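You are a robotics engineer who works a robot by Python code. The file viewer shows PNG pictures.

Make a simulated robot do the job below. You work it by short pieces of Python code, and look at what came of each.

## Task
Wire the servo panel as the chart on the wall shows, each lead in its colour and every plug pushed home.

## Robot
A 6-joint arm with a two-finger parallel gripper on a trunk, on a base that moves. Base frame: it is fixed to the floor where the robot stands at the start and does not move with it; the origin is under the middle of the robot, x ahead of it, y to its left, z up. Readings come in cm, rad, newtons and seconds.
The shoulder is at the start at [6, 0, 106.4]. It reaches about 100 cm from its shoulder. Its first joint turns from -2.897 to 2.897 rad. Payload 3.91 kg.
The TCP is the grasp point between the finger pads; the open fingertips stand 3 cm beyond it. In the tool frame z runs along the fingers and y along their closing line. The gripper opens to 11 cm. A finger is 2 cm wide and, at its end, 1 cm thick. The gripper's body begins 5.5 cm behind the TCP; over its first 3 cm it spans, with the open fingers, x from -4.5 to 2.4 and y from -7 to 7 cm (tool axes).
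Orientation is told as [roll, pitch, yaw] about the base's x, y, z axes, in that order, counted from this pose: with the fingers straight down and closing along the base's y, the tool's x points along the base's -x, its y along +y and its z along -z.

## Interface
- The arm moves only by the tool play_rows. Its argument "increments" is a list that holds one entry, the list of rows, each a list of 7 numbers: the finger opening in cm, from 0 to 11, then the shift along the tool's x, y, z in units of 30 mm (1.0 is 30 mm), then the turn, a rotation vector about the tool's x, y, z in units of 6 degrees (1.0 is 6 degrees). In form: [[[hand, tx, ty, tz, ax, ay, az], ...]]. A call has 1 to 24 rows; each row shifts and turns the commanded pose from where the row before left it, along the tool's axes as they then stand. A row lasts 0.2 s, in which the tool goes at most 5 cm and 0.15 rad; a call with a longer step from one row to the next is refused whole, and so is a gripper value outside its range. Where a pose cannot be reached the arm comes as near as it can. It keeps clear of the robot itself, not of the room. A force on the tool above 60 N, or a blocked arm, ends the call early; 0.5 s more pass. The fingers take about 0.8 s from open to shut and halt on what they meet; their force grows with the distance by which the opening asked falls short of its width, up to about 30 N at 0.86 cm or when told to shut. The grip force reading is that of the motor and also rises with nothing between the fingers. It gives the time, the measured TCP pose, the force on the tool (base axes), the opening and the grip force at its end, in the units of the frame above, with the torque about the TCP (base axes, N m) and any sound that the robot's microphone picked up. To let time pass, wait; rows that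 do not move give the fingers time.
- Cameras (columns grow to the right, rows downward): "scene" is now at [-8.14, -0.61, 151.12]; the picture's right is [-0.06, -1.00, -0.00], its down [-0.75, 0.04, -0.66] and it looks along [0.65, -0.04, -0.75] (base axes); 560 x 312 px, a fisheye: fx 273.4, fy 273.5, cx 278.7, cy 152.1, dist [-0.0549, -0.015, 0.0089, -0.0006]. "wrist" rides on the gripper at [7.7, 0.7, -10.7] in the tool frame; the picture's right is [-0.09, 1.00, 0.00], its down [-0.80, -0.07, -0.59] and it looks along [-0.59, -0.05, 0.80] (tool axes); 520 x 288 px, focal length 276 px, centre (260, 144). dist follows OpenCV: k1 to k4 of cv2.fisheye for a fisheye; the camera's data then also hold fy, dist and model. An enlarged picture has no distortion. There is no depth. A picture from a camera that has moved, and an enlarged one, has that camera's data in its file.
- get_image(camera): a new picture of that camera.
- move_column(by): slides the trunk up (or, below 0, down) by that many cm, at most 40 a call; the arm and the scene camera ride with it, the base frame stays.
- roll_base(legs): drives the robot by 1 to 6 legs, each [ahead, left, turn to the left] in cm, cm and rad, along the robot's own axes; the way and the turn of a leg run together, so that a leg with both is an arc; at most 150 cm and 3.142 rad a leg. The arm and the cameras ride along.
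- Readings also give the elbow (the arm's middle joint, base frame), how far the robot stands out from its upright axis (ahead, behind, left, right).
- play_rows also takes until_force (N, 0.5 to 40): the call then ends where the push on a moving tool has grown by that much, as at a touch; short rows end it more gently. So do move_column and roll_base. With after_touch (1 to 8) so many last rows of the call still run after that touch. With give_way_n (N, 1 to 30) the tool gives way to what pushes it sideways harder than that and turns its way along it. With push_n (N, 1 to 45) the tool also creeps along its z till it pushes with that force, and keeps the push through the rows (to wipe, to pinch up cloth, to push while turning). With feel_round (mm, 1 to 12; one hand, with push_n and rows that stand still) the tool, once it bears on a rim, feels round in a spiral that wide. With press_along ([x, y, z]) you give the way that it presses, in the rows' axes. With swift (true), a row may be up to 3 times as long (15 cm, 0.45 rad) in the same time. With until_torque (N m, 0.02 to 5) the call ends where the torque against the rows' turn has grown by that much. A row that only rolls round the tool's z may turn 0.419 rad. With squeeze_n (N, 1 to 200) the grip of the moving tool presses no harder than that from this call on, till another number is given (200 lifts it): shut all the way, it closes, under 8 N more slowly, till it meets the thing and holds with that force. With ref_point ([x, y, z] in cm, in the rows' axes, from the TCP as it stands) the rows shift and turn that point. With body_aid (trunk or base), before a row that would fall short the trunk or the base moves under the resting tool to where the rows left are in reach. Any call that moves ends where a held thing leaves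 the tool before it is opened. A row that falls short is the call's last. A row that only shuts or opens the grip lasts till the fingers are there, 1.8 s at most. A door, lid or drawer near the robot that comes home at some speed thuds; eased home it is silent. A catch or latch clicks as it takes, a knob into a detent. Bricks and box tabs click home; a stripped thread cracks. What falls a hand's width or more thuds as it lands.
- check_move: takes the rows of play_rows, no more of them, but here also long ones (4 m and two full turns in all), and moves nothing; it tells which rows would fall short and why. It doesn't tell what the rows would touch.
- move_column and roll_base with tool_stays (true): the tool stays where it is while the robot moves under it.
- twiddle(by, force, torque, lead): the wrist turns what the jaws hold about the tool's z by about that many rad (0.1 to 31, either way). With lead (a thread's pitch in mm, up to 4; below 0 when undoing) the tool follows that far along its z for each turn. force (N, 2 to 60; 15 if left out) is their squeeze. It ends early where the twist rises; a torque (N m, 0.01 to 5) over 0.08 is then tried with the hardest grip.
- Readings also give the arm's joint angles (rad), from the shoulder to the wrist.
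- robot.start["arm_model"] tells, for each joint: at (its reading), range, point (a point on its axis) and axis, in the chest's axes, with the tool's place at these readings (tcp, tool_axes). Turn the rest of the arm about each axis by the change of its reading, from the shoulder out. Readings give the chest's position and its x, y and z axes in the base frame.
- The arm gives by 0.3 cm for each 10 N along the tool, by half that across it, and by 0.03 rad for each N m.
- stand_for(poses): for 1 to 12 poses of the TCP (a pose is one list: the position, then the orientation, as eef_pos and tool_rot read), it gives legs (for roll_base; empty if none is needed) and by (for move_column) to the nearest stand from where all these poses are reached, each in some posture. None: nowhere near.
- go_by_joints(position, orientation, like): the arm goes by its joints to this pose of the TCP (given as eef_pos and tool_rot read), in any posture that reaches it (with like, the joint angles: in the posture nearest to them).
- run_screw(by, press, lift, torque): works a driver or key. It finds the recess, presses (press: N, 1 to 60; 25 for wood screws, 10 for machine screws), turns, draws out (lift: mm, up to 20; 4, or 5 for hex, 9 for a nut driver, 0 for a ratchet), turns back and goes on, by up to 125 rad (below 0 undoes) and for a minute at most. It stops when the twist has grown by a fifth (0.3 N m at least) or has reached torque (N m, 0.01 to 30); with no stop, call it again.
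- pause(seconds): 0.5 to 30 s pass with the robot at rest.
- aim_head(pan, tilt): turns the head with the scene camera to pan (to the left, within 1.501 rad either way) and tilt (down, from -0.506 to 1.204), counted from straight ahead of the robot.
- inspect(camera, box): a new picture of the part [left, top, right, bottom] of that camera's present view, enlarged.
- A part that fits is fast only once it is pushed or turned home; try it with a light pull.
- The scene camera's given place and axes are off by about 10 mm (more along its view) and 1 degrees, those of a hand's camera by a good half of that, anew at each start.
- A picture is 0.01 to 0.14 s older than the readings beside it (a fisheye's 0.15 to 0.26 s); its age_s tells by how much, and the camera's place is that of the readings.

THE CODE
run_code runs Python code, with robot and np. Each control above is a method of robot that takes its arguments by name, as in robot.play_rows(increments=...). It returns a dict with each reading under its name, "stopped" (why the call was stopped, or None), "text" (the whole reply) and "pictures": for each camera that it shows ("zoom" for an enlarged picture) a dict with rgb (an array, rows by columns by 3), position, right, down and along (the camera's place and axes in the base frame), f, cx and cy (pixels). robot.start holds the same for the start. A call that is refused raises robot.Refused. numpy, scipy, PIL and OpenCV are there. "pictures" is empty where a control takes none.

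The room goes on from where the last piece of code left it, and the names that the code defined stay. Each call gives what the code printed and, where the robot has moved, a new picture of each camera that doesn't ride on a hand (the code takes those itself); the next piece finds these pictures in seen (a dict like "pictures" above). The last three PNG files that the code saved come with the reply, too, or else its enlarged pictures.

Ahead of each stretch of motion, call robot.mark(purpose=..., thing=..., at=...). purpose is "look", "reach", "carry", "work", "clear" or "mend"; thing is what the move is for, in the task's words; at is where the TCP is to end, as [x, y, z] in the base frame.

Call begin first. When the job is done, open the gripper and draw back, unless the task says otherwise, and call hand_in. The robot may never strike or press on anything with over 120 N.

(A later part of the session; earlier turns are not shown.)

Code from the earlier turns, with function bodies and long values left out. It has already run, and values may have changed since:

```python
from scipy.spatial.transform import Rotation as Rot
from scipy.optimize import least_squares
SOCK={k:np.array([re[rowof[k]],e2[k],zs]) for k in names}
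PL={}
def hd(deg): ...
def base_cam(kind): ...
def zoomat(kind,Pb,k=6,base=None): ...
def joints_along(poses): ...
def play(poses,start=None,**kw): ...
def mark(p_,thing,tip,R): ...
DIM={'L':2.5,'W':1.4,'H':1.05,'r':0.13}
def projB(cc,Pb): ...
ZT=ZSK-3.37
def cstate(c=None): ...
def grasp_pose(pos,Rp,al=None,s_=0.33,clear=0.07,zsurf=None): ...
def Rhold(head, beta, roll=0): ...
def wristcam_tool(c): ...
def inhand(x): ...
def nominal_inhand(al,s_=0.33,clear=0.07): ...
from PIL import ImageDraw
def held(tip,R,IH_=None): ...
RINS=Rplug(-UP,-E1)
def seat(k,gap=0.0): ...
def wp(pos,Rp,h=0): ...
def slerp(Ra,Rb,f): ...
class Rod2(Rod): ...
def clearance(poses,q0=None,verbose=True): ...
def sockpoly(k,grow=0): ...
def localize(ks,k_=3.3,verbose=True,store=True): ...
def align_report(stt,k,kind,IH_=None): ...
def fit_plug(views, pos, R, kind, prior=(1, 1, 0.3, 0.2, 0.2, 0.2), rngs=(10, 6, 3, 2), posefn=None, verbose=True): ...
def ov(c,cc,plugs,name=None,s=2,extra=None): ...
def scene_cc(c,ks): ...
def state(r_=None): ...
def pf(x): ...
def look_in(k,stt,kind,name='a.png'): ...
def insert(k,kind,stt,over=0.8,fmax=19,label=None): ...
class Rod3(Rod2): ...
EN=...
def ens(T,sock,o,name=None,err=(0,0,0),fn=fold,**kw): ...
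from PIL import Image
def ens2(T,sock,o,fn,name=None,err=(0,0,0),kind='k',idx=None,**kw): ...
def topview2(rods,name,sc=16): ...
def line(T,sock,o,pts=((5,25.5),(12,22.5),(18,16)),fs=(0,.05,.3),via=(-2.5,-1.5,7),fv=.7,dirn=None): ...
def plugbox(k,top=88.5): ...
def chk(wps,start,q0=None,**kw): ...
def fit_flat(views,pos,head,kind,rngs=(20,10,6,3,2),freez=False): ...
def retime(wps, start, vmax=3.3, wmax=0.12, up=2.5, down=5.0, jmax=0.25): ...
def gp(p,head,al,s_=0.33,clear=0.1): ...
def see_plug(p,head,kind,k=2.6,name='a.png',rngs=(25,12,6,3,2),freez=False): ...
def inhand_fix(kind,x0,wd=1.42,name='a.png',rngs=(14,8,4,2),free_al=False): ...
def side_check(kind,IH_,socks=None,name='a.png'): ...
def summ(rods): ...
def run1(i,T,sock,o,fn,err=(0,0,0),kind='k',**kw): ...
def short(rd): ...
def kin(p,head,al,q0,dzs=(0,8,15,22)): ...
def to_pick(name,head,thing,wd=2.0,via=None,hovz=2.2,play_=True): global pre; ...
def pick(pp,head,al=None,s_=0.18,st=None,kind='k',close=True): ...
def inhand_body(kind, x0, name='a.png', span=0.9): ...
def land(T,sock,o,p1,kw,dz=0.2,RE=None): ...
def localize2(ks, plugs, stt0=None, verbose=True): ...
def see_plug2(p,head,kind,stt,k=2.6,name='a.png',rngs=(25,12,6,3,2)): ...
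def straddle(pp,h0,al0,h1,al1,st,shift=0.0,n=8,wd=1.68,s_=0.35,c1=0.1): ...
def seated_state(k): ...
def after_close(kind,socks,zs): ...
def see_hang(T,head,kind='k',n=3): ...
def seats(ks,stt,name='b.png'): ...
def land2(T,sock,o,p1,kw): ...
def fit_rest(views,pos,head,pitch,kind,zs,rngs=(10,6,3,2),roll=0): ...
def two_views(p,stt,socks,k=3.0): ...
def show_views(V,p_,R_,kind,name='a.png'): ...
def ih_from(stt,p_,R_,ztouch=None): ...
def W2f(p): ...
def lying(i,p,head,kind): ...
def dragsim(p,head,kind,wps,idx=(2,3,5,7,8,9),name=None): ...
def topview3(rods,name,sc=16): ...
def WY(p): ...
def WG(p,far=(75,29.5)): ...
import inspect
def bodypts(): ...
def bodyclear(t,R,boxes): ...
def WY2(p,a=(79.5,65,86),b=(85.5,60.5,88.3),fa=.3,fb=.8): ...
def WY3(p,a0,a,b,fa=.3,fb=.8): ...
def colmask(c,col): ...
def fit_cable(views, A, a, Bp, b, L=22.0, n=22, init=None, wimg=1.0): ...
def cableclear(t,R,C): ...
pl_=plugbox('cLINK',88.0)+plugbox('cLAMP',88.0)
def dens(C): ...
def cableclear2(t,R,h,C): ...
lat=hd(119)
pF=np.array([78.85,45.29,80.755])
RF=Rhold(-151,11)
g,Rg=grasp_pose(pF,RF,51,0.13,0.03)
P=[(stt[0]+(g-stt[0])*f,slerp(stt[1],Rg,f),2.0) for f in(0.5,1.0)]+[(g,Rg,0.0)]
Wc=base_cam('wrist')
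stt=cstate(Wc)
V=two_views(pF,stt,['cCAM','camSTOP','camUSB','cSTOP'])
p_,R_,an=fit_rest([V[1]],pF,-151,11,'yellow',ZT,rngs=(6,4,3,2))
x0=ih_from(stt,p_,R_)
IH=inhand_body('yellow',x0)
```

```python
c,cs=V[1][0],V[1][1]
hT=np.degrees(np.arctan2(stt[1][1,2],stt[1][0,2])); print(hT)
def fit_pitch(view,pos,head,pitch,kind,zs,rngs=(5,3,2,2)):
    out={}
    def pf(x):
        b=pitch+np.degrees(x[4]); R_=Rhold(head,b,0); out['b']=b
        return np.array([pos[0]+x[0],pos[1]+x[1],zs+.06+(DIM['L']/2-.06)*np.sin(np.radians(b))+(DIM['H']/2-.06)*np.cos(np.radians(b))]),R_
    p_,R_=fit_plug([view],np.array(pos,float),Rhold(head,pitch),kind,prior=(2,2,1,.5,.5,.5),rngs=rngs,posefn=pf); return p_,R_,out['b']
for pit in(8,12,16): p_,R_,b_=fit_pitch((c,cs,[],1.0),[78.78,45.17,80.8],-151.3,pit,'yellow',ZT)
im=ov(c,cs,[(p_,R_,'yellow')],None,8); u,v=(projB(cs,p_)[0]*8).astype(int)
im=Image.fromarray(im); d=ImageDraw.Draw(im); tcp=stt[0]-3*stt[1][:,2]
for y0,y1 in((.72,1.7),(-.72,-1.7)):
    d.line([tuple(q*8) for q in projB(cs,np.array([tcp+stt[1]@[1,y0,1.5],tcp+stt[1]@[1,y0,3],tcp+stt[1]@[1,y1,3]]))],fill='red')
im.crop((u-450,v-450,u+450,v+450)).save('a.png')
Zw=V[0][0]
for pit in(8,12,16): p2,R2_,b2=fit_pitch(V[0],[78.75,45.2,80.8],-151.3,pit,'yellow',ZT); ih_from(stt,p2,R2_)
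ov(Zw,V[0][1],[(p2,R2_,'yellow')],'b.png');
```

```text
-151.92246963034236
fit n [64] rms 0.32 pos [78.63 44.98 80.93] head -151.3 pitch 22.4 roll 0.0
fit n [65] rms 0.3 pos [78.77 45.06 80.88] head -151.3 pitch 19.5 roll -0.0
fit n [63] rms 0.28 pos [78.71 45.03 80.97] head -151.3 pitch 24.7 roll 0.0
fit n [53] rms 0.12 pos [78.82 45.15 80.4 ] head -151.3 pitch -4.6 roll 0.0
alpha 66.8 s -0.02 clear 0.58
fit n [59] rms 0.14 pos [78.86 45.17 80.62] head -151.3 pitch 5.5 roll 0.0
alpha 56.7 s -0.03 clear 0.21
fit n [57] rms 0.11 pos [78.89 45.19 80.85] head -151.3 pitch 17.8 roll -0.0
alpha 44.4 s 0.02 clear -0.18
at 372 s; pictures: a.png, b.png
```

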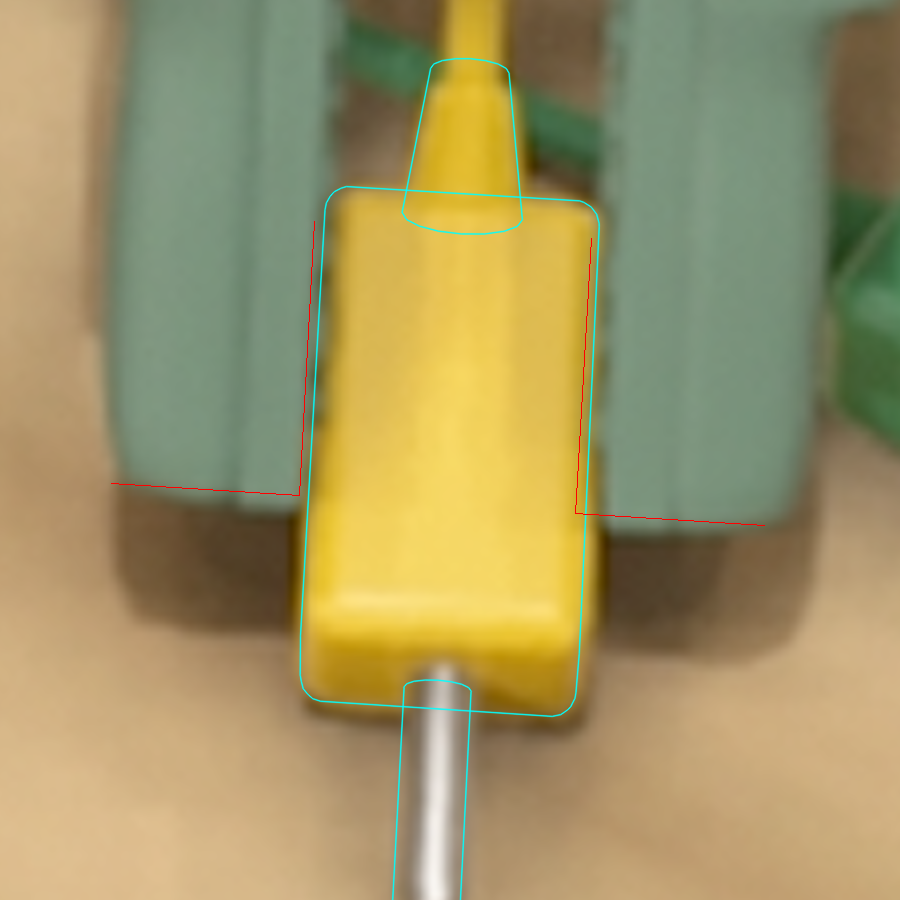

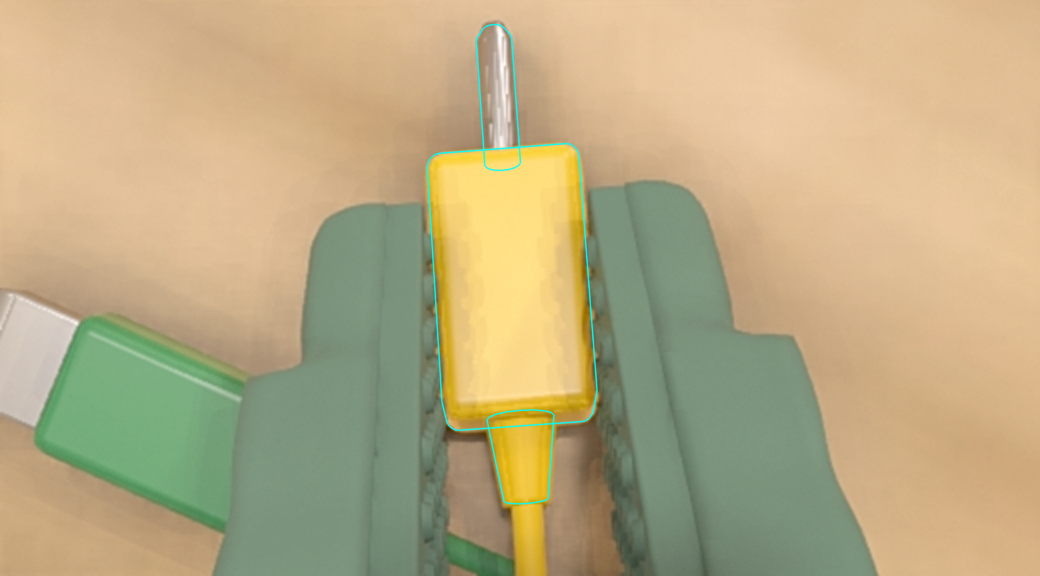

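```python
L2,H2=DIM['L']/2,DIM['H']/2
def rest_pose(xy,b,head=-151.3): return np.array([xy[0],xy[1],ZT+.06+(L2-.06)*np.sin(np.radians(b))+(H2-.06)*np.cos(np.radians(b))]),Rhold(head,b)
ims=[]
for b_ in(9,14,19):
    def f(xy):
        p2,R2_=rest_pose(xy,b_); return (projB(cs,p2+R2_@[-L2+.04,0,H2-.04])[0]*8-[u-450,v-450])-[467,196]
    xy=least_squares(f,[78.8,45.1]).x; p2,R2_=rest_pose(xy,b_); print(b_,p2)
    im=Image.fromarray(ov(c,cs,[(p2,R2_,'yellow')],None,8)); d=ImageDraw.Draw(im)
    d.line([tuple(q*8) for q in projB(cs,np.array([p2+R2_@[L2-.04,y,H2-.04] for y in(-.3,.3)]))],fill='blue')
    ims.append(np.array(im.crop((u-200,v-450,u+200,v+560))))
ims.append(np.array(Image.fromarray(ov(c,cs,[],None,8)).crop((u-200,v-450,u+200,v+560))))
Image.fromarray(np.hstack(ims)).save('a.png')
```

```text
9 [78.972 45.154 80.687]
14 [78.875 45.1   80.783]
19 [78.794 45.056 80.873]
at 372 s; pictures: a.png
```

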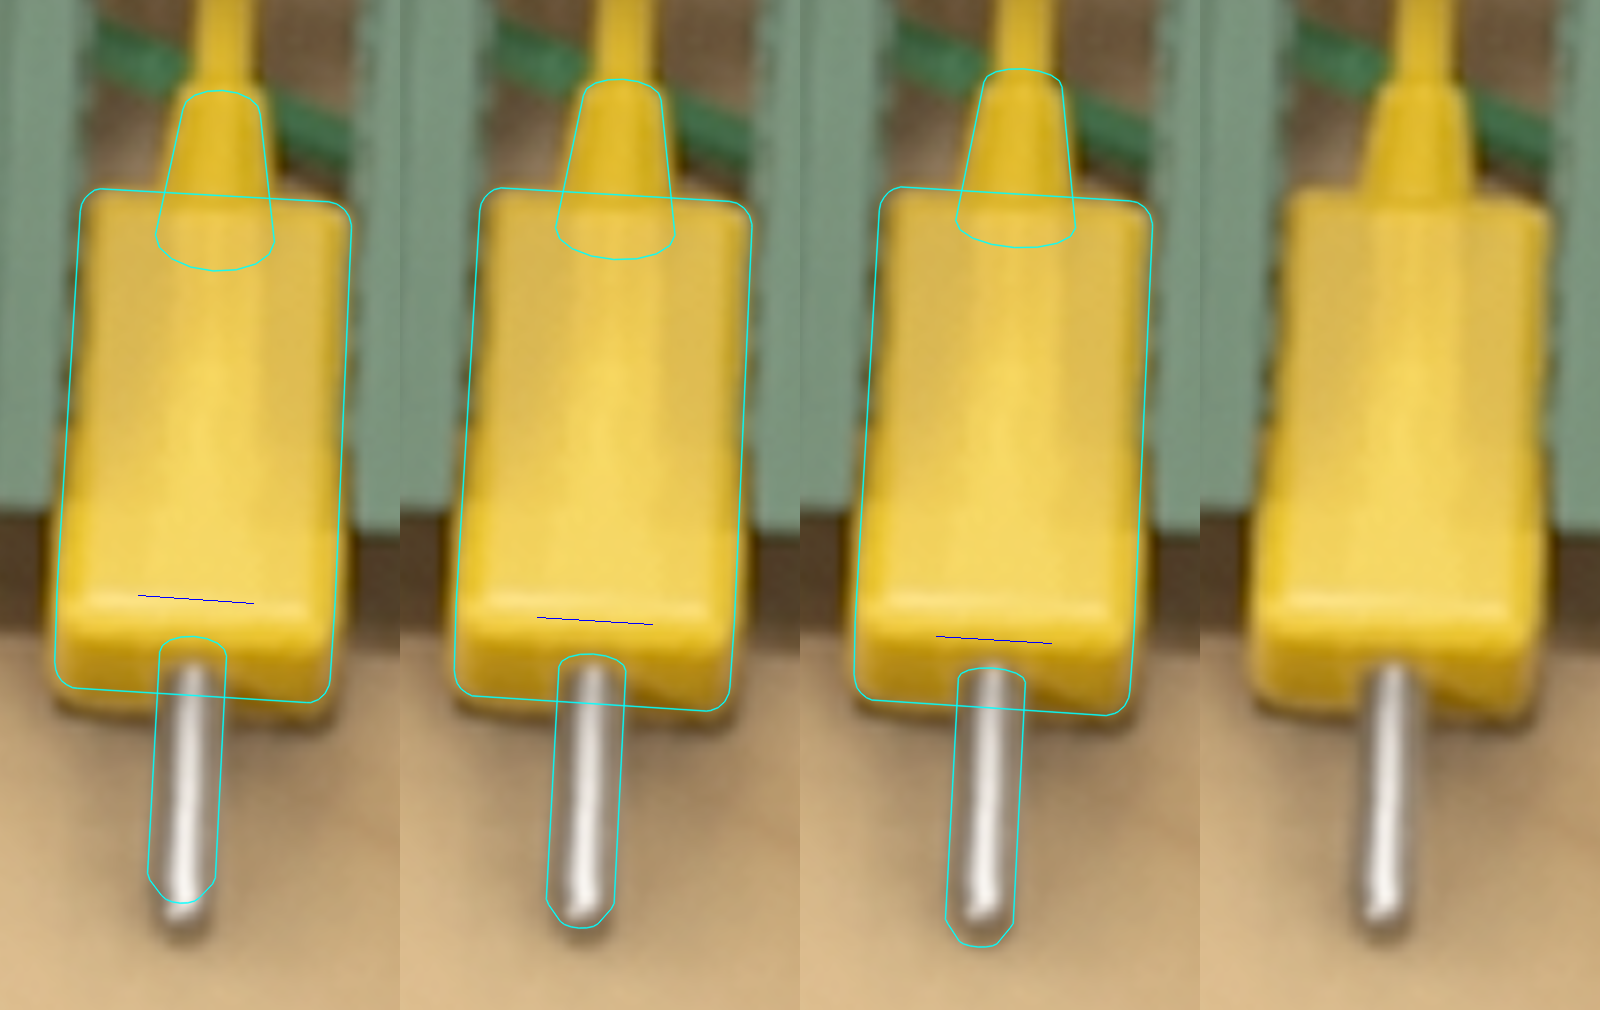

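```python
cs2=dict(cs); cs2['cy']=cs['cy']+2.1
Zi=robot.inspect(camera='wrist',box=[195,48,355,137])['pictures']['zoom']; cwt=wristcam_tool(Zi)
p0_,R0_=inhand(IH); ref=projB(cwt,p0_+R0_@[L2-.04,0,H2-.04])[0]
al_=np.degrees(np.arcsin(-stt[1][2,2]))-15
def f(x):
    ih=np.r_[x[0],0,x[1],al_,0,0]; p1,R1=inhand(ih); p2,R2_=held(*stt,ih)
    return [(projB(cwt,p1+R1@[L2-.04,0,H2-.04])[0]-ref)[1],(projB(cs2,p2+R2_@[-L2+.04,0,H2-.04])[0,1]*8-(v-450)-196)/8]
x=least_squares(f,[0,3]).x; ih=np.r_[x[0],0,x[1],al_,0,0]; print(ih,held(*stt,ih)[0],IH)
IH=inhand_body('yellow',ih)
# insertion pose options at LAMP IN
def RIy(yaw): return Rot.from_rotvec([0,0,np.radians(yaw)]).as_matrix()@RINS
st=state(); p0,Rp0=held(*st)
for yaw in(0,15,30):
    RI_=RIy(yaw); S_=seat('lampIN')
    W=[wp(p0+[-0.2,0.5,3],slerp(Rp0,RI_,.04)),wp([79.5,52,88.5],slerp(Rp0,RI_,.3)),wp([84,63,91],slerp(Rp0,RI_,.72)),wp(S_+[-0.8,-0.3,4.0],slerp(Rp0,RI_,.97)),wp(S_+[0,0,2.3],RI_)]
    ps=retime(W,st,vmax=2.8,wmax=0.13,up=2.5,down=4); print(yaw); joints_along(ps); clearance(ps); print(min(bodyclear(t,R,pl_) for t,R,h in ps))
```

```text
[-0.036  0.     3.005 47.172  0.     0.   ] [78.885 45.196 80.843] [-0.002  0.     2.926 45.583  0.     0.   ]
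in hand [-0.03  0.    3.01 47.17  0.    0.  ] slid 0.01 score 59 finger corner behind face by 0.52
0
rows 16 ik ok True limit hit False min [ 0.93  0.41  1.23 -1.15  0.48 -0.23] max [ 1.31  0.74  1.64 -0.06  1.66  1.55] max step [0.05 0.06 0.05 0.21 0.14 0.24]
clearance {'cam': (8.9, [90.4, 67.5, 86.9]), 'body': (4.5, [78.8, 45.0, 81.4]), 'wrist': (8.6, [78.8, 45.0, 81.4]), 'fore': (12.9, [90.4, 67.5, 86.9])}
4.2
15
rows 16 ik ok True limit hit False min [ 0.98  0.4   1.23 -1.05  0.23 -0.23] max [ 1.31  0.74  1.69 -0.04  1.66  1.23] max step [0.05 0.06 0.06 0.22 0.19 0.24]
clearance {'cam': (8.9, [90.4, 67.5, 86.9]), 'body': (4.5, [78.8, 45.0, 81.4]), 'wrist': (8.6, [78.8, 45.0, 81.4]), 'fore': (13.2, [90.4, 67.5, 86.9])}
4.2
30
rows 15 ik ok True limit hit False min [ 1.05  0.4   1.23 -0.11  0.26 -0.23] max [ 1.31  0.74  1.54  0.03  1.66 -0.01] max step [0.04 0.06 0.04 0.03 0.19 0.03]
clearance {'cam': (8.9, [90.4, 67.4, 86.9]), 'body': (4.5, [78.8, 45.0, 81.4]), 'wrist': (8.6, [78.8, 45.0, 81.4]), 'fore': (13.7, [78.8, 45.0, 81.4])}
4.2
at 372 s; pictures: a.png
```

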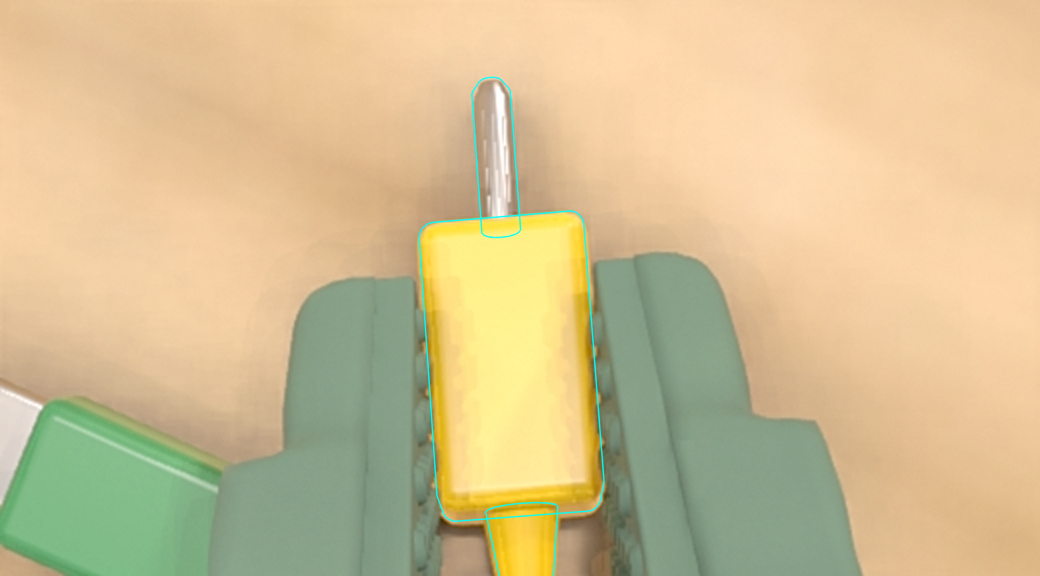

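```python
RI_=RINS; S_=seat('lampIN')
W=[wp(p0+[-0.5,0.5,3],slerp(Rp0,RI_,.04)),wp([78,53,88.5],slerp(Rp0,RI_,.3)),wp([82,64.5,91],slerp(Rp0,RI_,.72)),wp(S_+[-1.0,0.1,4.0],slerp(Rp0,RI_,.97)),wp(S_+[0,0,2.3],RI_)]
ps=retime(W,st,vmax=2.8,wmax=0.13,up=2.5,down=4)
assert joints_along(ps); w_=clearance(ps); assert min(v[0] for v in w_.values())>1.2
mark('carry','yellow lead, second plug to LAMP IN',*ps[-1][:2]); play(ps,st)
stt=localize(['lampIN','cSTOP','5V']); align_report(stt,'lampIN','yellow'); look_in('lampIN',stt,'yellow')
z=zoomat('scene',[90,62,87],5); Image.fromarray(z['rgb']).resize((1120,1120),Image.LANCZOS).save('b.png')
```

```text
rows 16 ik ok True limit hit False min [ 0.9   0.39  1.23 -1.15  0.48 -0.23] max [ 1.31  0.74  1.64 -0.06  1.66  1.55] max step [0.06 0.07 0.04 0.2  0.13 0.21]
clearance {'cam': (8.9, [90.4, 67.5, 86.9]), 'body': (4.5, [78.7, 45.0, 81.4]), 'wrist': (8.6, [78.7, 45.0, 81.4]), 'fore': (12.9, [90.4, 67.5, 86.9])}
t=375.5 tip [90.39 67.65 86.93] z [ 0.737 -0.007 -0.676] y [ 0.006  1.    -0.004] F [-0.3  0.2 -0.2] w 1.38 gf 30.2 q [ 0.95  0.57  1.64 -1.16  0.49  1.56] stop: None
    ["joints allow a turn about the tool's z of: [1.396, -4.538]"]
    err [0.11 0.08 0.01] [-0.004 -0.002 -0.006]
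   lampIN [7.5 3.4] 1.25 
   cSTOP [10.  3.] 1.29 
   5V [5.  1.4] 1.24 
   shift [-0.089 -0.128 -0.033] [ 0.2 -1.  -0.3] sd [0.023 0.012 0.014] res [-0.1 -0.2 -0.  -0.   0.   0.3]
tip - socket [0.071 0.106 0.848] axis [ 0.003 -0.004 -1.   ] w [-0.006 -1.     0.004]
at 375 s; pictures: scene, a.png, b.png
```

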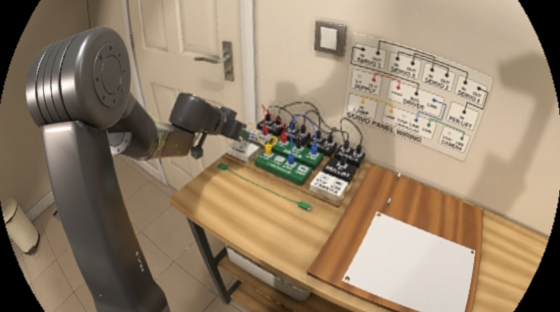

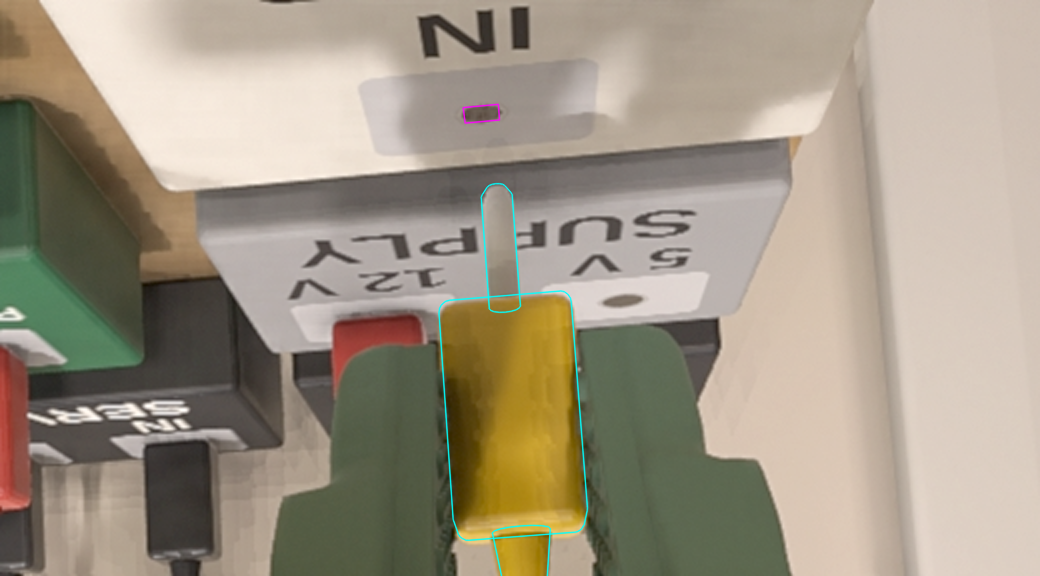

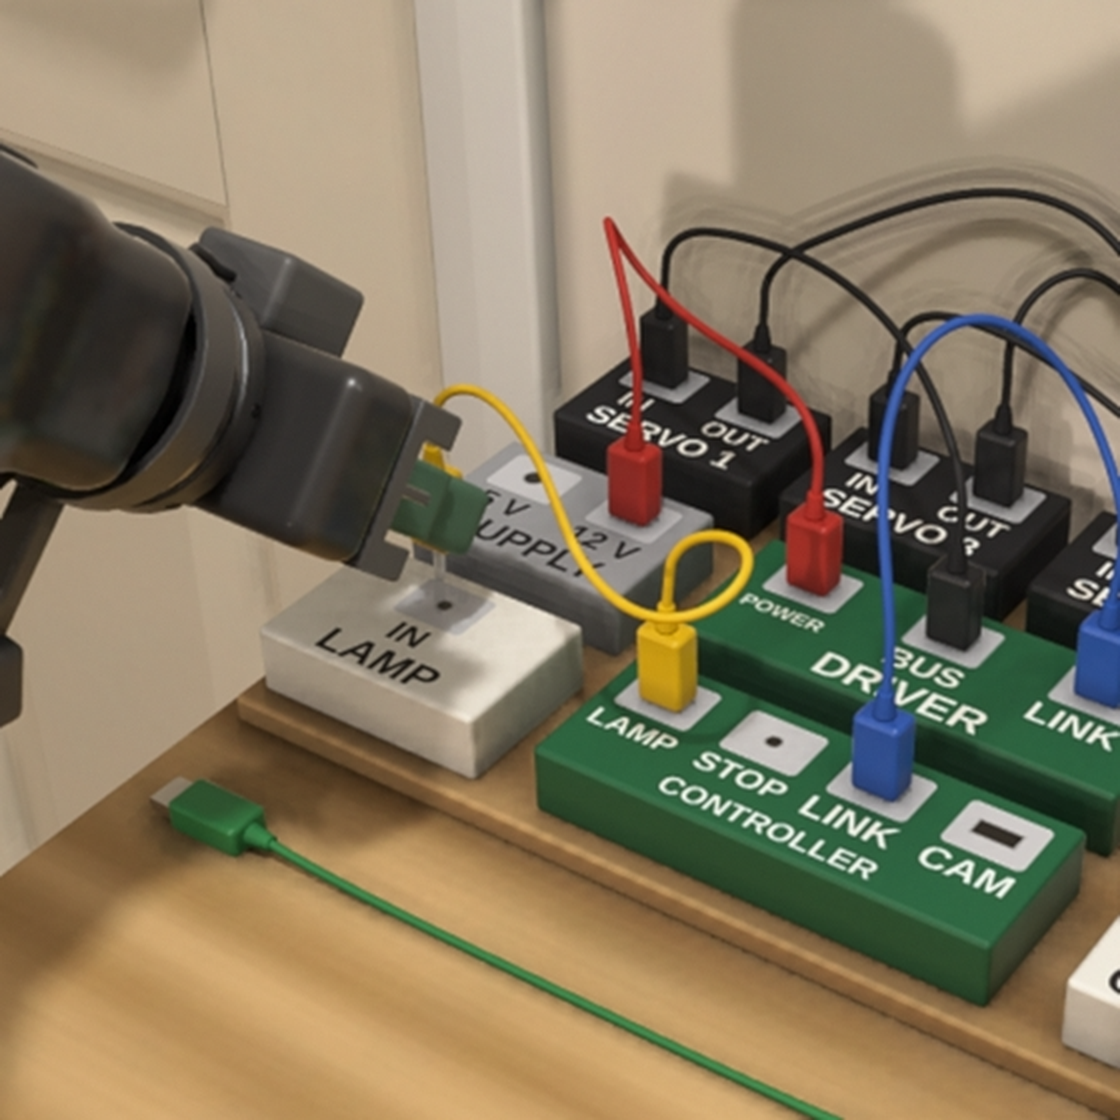

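```python
c=zoomat('scene',[90.4,65,85],6); cs=scene_cc(c,['lampIN','cSTOP','5V'])
ph=held(*stt); im=ov(c,cs,[ph+('yellow',)],None,8,extra=[sockpoly('lampIN')]); im0=ov(c,cs,[],None,8); u,v=(projB(cs,SOCK['lampIN']+[0,0,1.5])[0]*8).astype(int)
Image.fromarray(np.hstack([im[v-400:v+400,u-300:u+300],im0[v-400:v+400,u-300:u+300]])).save('a.png')
```

```text
scene shift [-1.8 -0.9] 3
at 375 s; pictures: a.png
```

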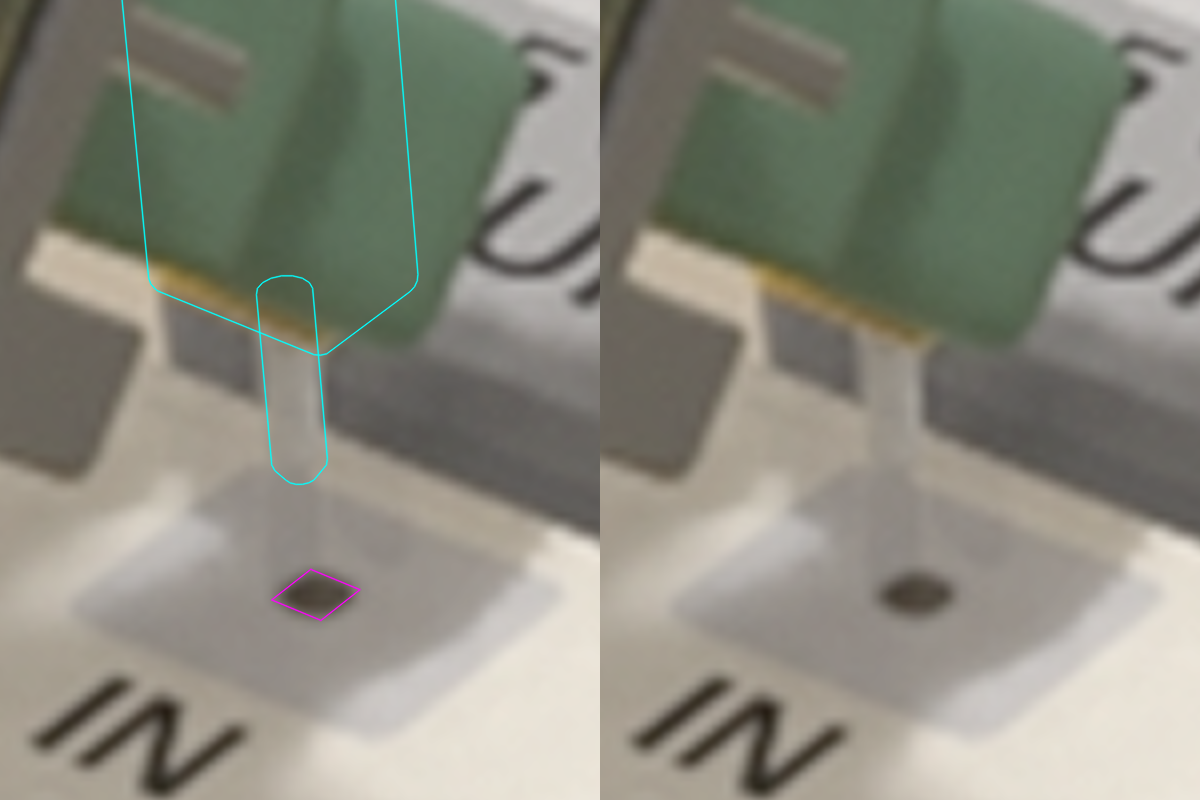

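```python
r_=insert('lampIN','yellow',stt,label='yellow lead, plug into LAMP IN')
try:
    stt=localize2(['cSTOP','5V'],[('cLAMP','yellow'),('12V','red')])
except Exception as e:
    print(e); stt=localize(['cSTOP','5V'])
align_report(stt,'lampIN','yellow'); STT_DONE=stt; seats(['lampIN','cLAMP'],stt,'a.png')
z=zoomat('scene',[86,56,84],3.6); Image.fromarray(z['rgb']).resize((1120,1120),Image.LANCZOS).save('b.png')
```

```text
tip - socket [0.071 0.106 0.848] axis [ 0.003 -0.004 -1.   ] w [-0.006 -1.     0.004]
t=378.6 tip [90.41 67.52 84.68] z [ 0.741 -0.006 -0.672] y [ 0.006  1.    -0.003] F [-0.6  1.3  2. ] w 1.38 gf 29.6 q [ 0.97  0.6   1.67 -1.3   0.46  1.7 ] stop: None
    ["joints allow a turn about the tool's z of: [1.222, -4.712]", 'heard: snap']
   5V not found
   plug cLAMP [ 0.     0.027 -0.018]
   plug 12V [0. 0. 0.]
   n 1 2 shift [-0.165 -0.171 -0.112] [ 0.8 -0.1  0.4] sd [0.05  0.038 0.04 ] res [ 0.1 -0.1 -0.8  0.3  0.3  0. ]
tip - socket [-0.02  -0.    -1.427] axis [ 0.01  -0.005 -1.   ] w [-0.004 -1.     0.005]
at 379 s; pictures: scene, a.png, b.png
```

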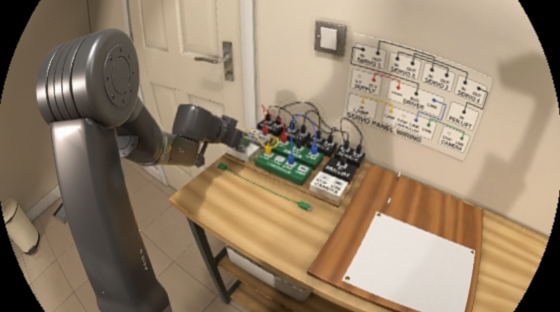

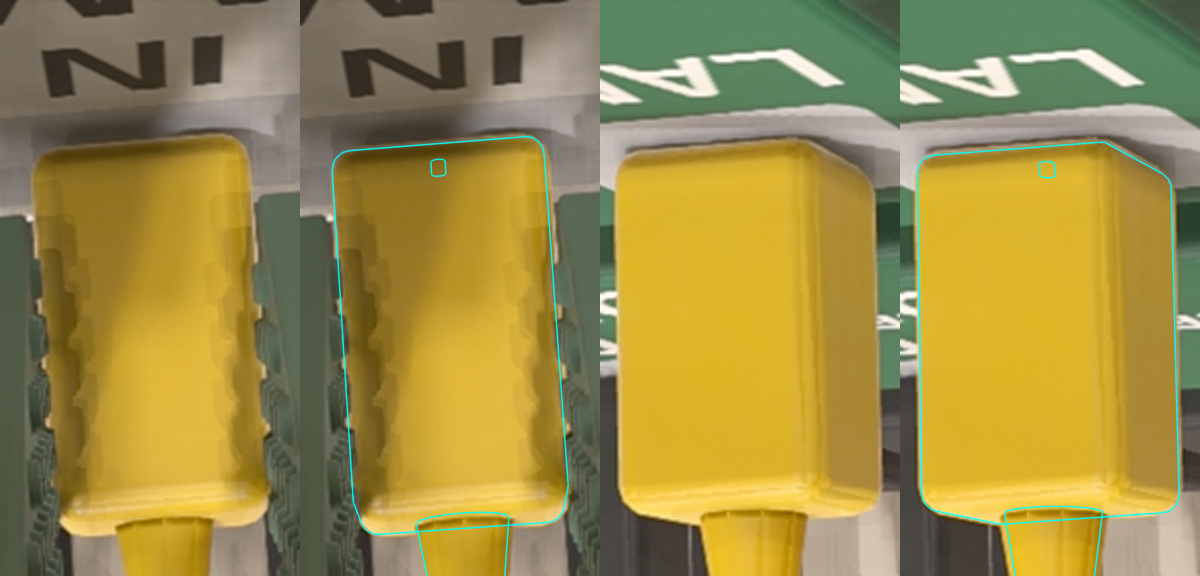

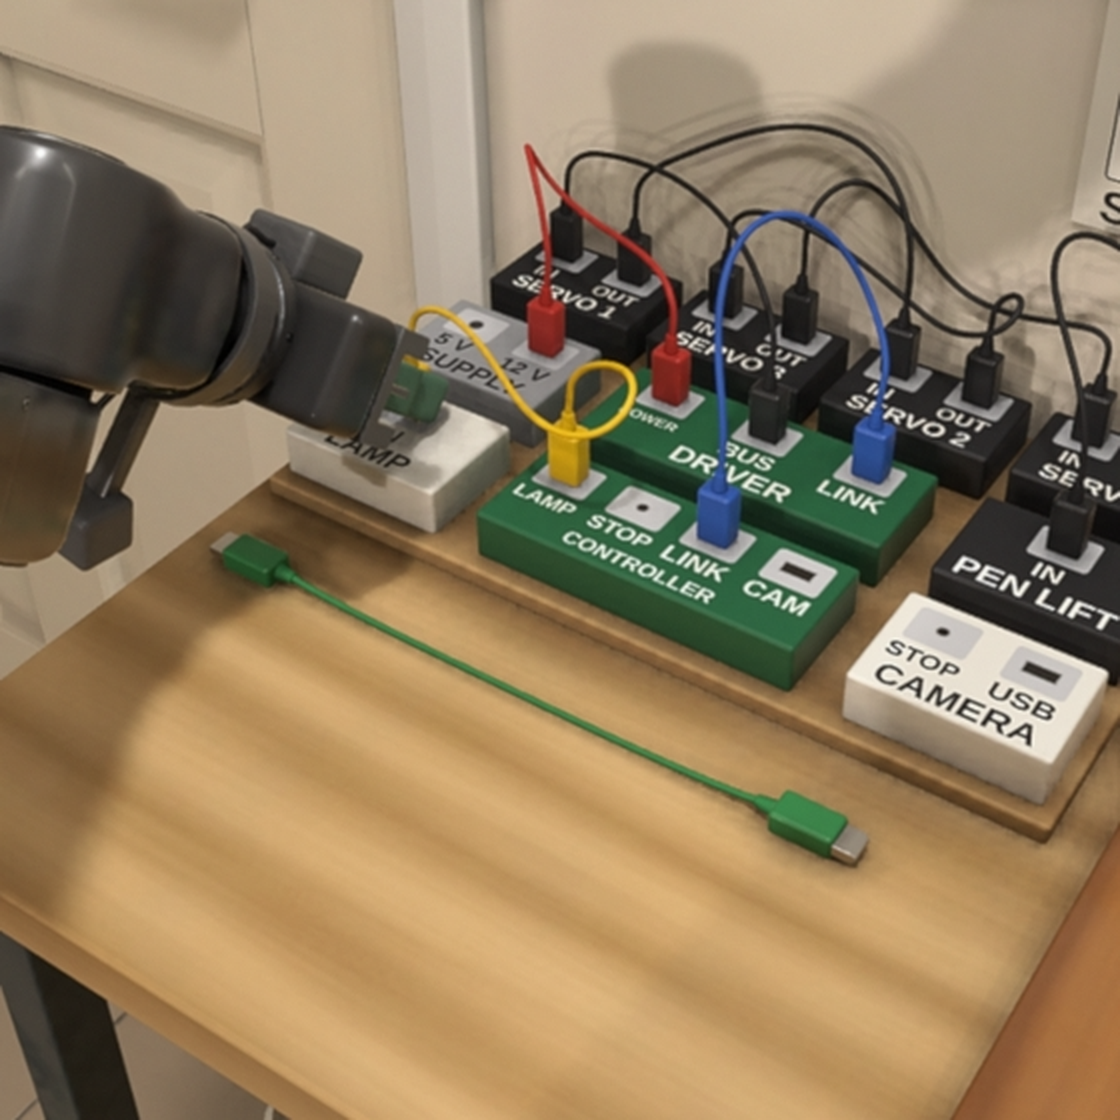

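```python
IH_DONE=IH.copy(); IH=nominal_inhand(41,0.2,0.0); RG=Rhold(-90,0); SG=seat('camUSB'); pG=np.r_[PL['greenR'][:2],80.5]
def WG2(p,a,b,c_,fs=(.06,.25,.65)): return [wp(p+[-1.2,-1.0,2.4],slerp(RG,RINS,.02)),wp(a,slerp(RG,RINS,fs[0])),wp(b,slerp(RG,RINS,fs[1])),wp(c_,slerp(RG,RINS,fs[2])),wp(SG+[-1,-0.4,3.2],slerp(RG,RINS,.97)),wp(SG+[0,0,1.8],RINS)]
for i,(a,b,c_) in enumerate([((75,37,85),(72,31,86.5),(81,32,88.5)),((73,38,85),(69,32,86.5),(80,33,88.5)),((74,35,85),(73,27,87),(82,30,88.5)),((72,39,85),(66,34,86),(79,34,88.5))]):
    W=WG2(pG,a,b,c_); print(a,b,c_); dragsim(pG,-90,'usb',W+[wp(SG,RINS)],name='abcd'[i]+'.png' if i<3 else None)
```

```text
(75, 37, 85) (72, 31, 86.5) (81, 32, 88.5)
(79.5 52.3 80.5 h134 p-0 r0) (80.2 52.6 80.6 h142 p6 r-0) (79.9 53.0 80.5 h133 p0 r-0) (79.6 52.3 80.5 h133 p-0 r0) (79.7 52.7 80.5 h131 p0 r-0) (80.0 52.9 80.5 h136 p2 r-0)
(73, 38, 85) (69, 32, 86.5) (80, 33, 88.5)
(79.0 52.7 80.5 h139 p-0 r-0) (79.3 53.5 80.5 h133 p-0 r-0) (78.9 53.8 80.5 h133 p0 r-0) (79.6 52.4 80.5 h136 p-0 r0) (79.5 53.4 80.5 h135 p-0 r-0) (79.1 53.7 80.5 h135 p0 r-0)
(74, 35, 85) (73, 27, 87) (82, 30, 88.5)
(78.5 50.0 80.5 h145 p-0 r0) (79.6 50.2 80.5 h145 p0 r0) (79.2 50.6 80.5 h142 p-0 r0) (78.3 49.9 80.5 h149 p-1 r0) (79.6 50.2 80.5 h145 p0 r0) (79.4 50.7 80.5 h147 p0 r-0)
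(72, 39, 85) (66, 34, 86) (79, 34, 88.5)
(79.2 52.9 80.5 h137 p-0 r-0) (79.1 53.7 80.5 h131 p0 r-0) (78.8 54.1 80.5 h134 p0 r-0) (79.2 52.9 80.5 h138 p-0 r-0) (79.5 53.9 80.5 h138 p2 r-0) (78.9 54.0 80.5 h134 p0 r-0)
at 379 s; pictures: a.png, b.png, c.png
```

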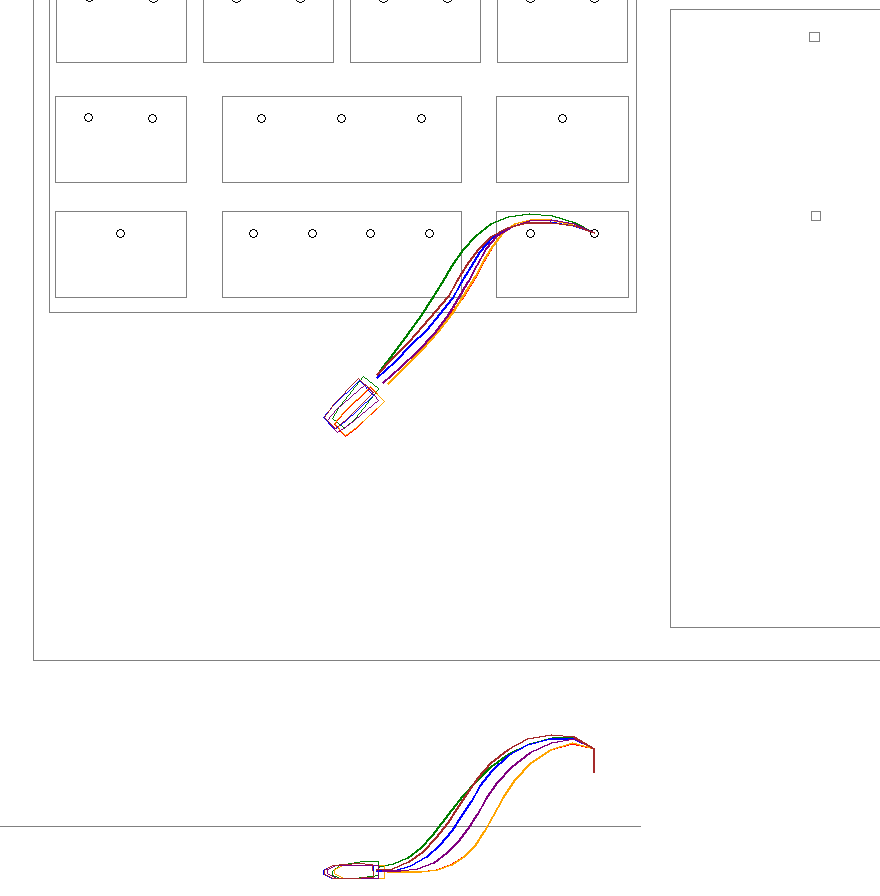

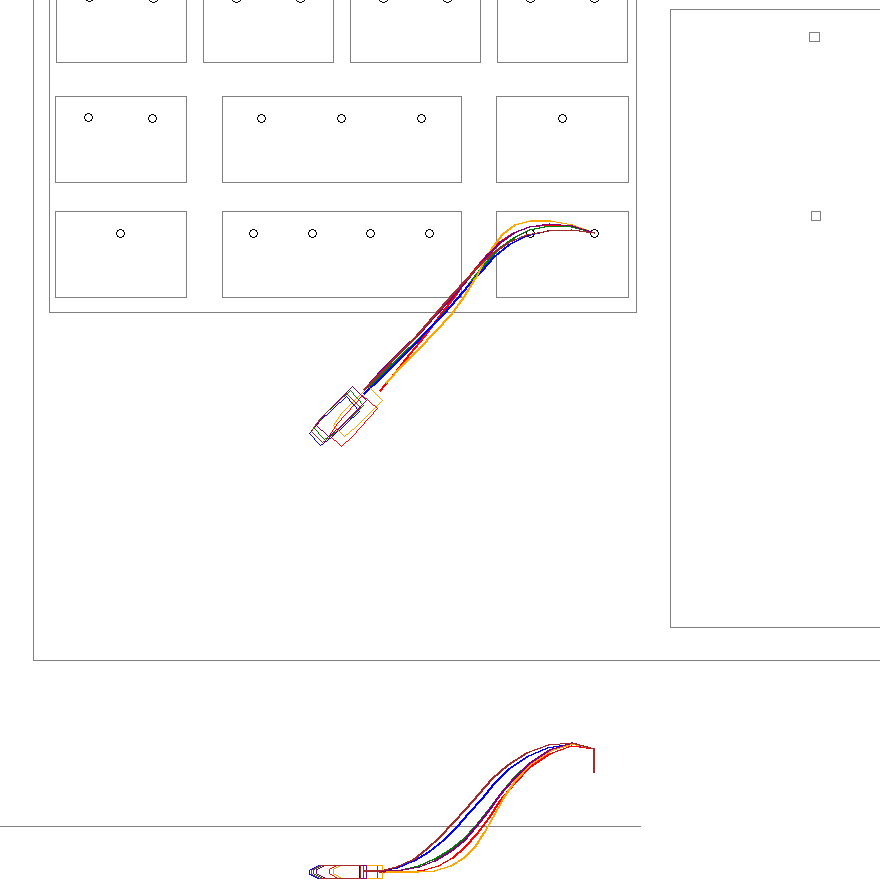

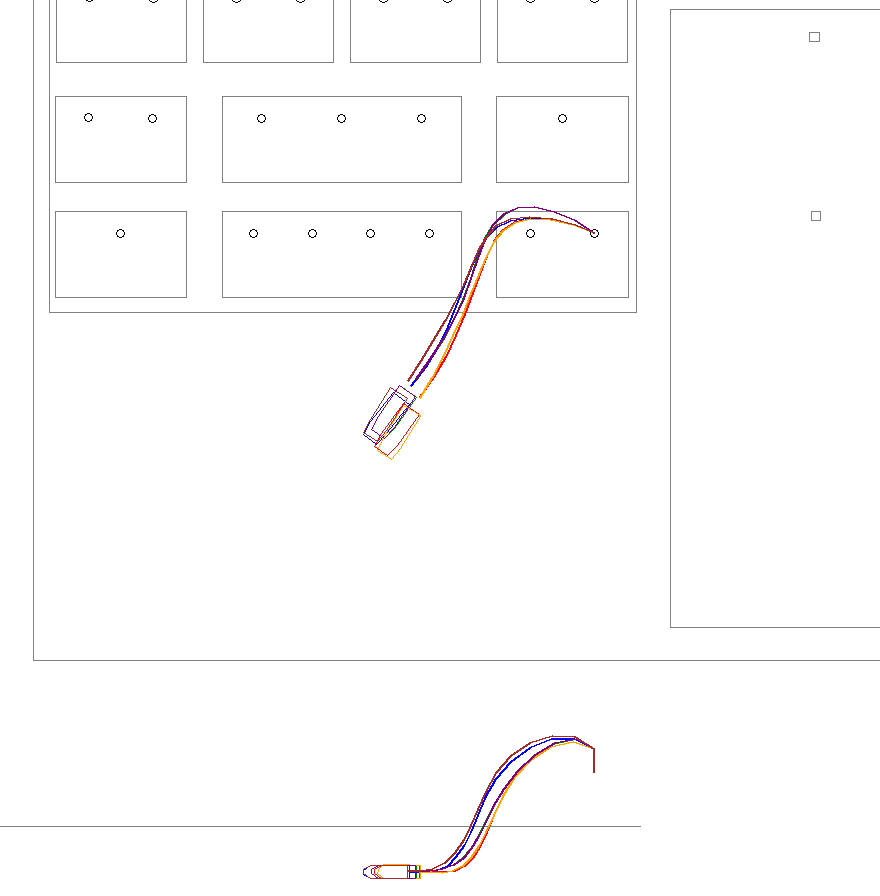

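```python
for i in(2,3,5,7,8,9): print(i,EN[i])
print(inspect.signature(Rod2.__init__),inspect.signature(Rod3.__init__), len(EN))
```

```text
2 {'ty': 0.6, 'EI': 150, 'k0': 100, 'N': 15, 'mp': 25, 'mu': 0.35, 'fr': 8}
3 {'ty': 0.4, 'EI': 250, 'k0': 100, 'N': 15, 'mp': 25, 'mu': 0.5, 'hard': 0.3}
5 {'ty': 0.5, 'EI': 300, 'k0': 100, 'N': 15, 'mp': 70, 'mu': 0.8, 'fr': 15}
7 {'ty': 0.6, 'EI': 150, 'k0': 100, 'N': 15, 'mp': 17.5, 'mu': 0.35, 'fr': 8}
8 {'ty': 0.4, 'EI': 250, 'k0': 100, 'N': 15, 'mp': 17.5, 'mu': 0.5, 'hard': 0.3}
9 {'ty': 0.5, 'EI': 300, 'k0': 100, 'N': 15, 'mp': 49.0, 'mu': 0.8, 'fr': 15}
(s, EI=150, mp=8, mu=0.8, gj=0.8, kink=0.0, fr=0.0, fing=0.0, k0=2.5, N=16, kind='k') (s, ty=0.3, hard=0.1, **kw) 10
at 379 s; pictures: none, as the robot has not moved
```

```python
EN=list(EN)[:10]+[{'ty':ty,'EI':EI_,'k0':100,'N':15,'mp':mp_,'mu':mu,'hard':hd_} for ty,EI_,mp_,mu,hd_ in[(0.4,250,10,.5,.3),(0.4,250,7,.5,.3),(0.4,250,10,.9,.3),(0.6,250,10,.6,.5),(1.0,250,12,.6,.5),(1.0,250,8,.8,.5)]]
RY=Rhold(90,0); S_=seat('cLAMP'); pY=np.array([76.95,69.35,80.5])
dragsim(pY,90,'yellow',WY3(pY,(-0.2,0.0,2.6),(77.6,67.6,88),(84.8,62,89.3),.3,.75)+[wp(S_,RINS)],idx=range(10,16))
for i,(a,b,c_) in enumerate([((75,37,85),(72,31,86.5),(81,32,88.5)),((73,38,85),(69,32,86.5),(80,33,88.5)),((74,35,85),(72,28,86.5),(81,30.5,88))]):
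    W=WG2(pG,a,b,c_); print(a,b,c_); dragsim(pG,-90,'usb',W+[wp(SG,RINS)],idx=range(10,16),name='abcd'[i]+'.png')
```

```text
(78.7 44.5 80.5 h-147 p1 r0) (78.6 44.7 80.5 h-148 p2 r0) (78.4 44.7 80.5 h-142 p1 r0) (79.5 44.8 80.6 h-151 p6 r0) (79.7 44.9 80.6 h-150 p6 r1) (78.4 44.8 80.9 h-144 p8 r90)
(75, 37, 85) (72, 31, 86.5) (81, 32, 88.5)
(80.3 52.5 80.7 h139 p8 r-0) (80.4 52.0 80.5 h135 p-0 r-0) (80.4 52.1 80.5 h135 p-0 r-0) (80.8 52.6 80.8 h149 p13 r-0) (80.7 52.5 80.7 h149 p12 r-0) (80.4 52.1 80.8 h143 p5 r-90)
(73, 38, 85) (69, 32, 86.5) (80, 33, 88.5)
(79.4 52.9 80.5 h137 p-0 r-0) (79.3 52.8 80.5 h138 p1 r-0) (79.4 53.7 80.5 h130 p-0 r-0) (79.8 52.9 80.6 h146 p6 r-0) (79.9 51.8 80.7 h149 p1 r-90) (79.7 52.4 80.8 h147 p7 r-90)
(74, 35, 85) (72, 28, 86.5) (81, 30.5, 88)
(79.6 51.1 80.5 h145 p0 r-0) (79.4 51.1 80.5 h144 p0 r-0) (79.5 51.2 80.5 h142 p0 r-0) (79.4 51.1 80.6 h155 p5 r-0) (79.5 51.3 80.6 h154 p5 r-0) (79.5 51.4 80.9 h157 p10 r-22)
at 379 s; pictures: a.png, b.png, c.png
```

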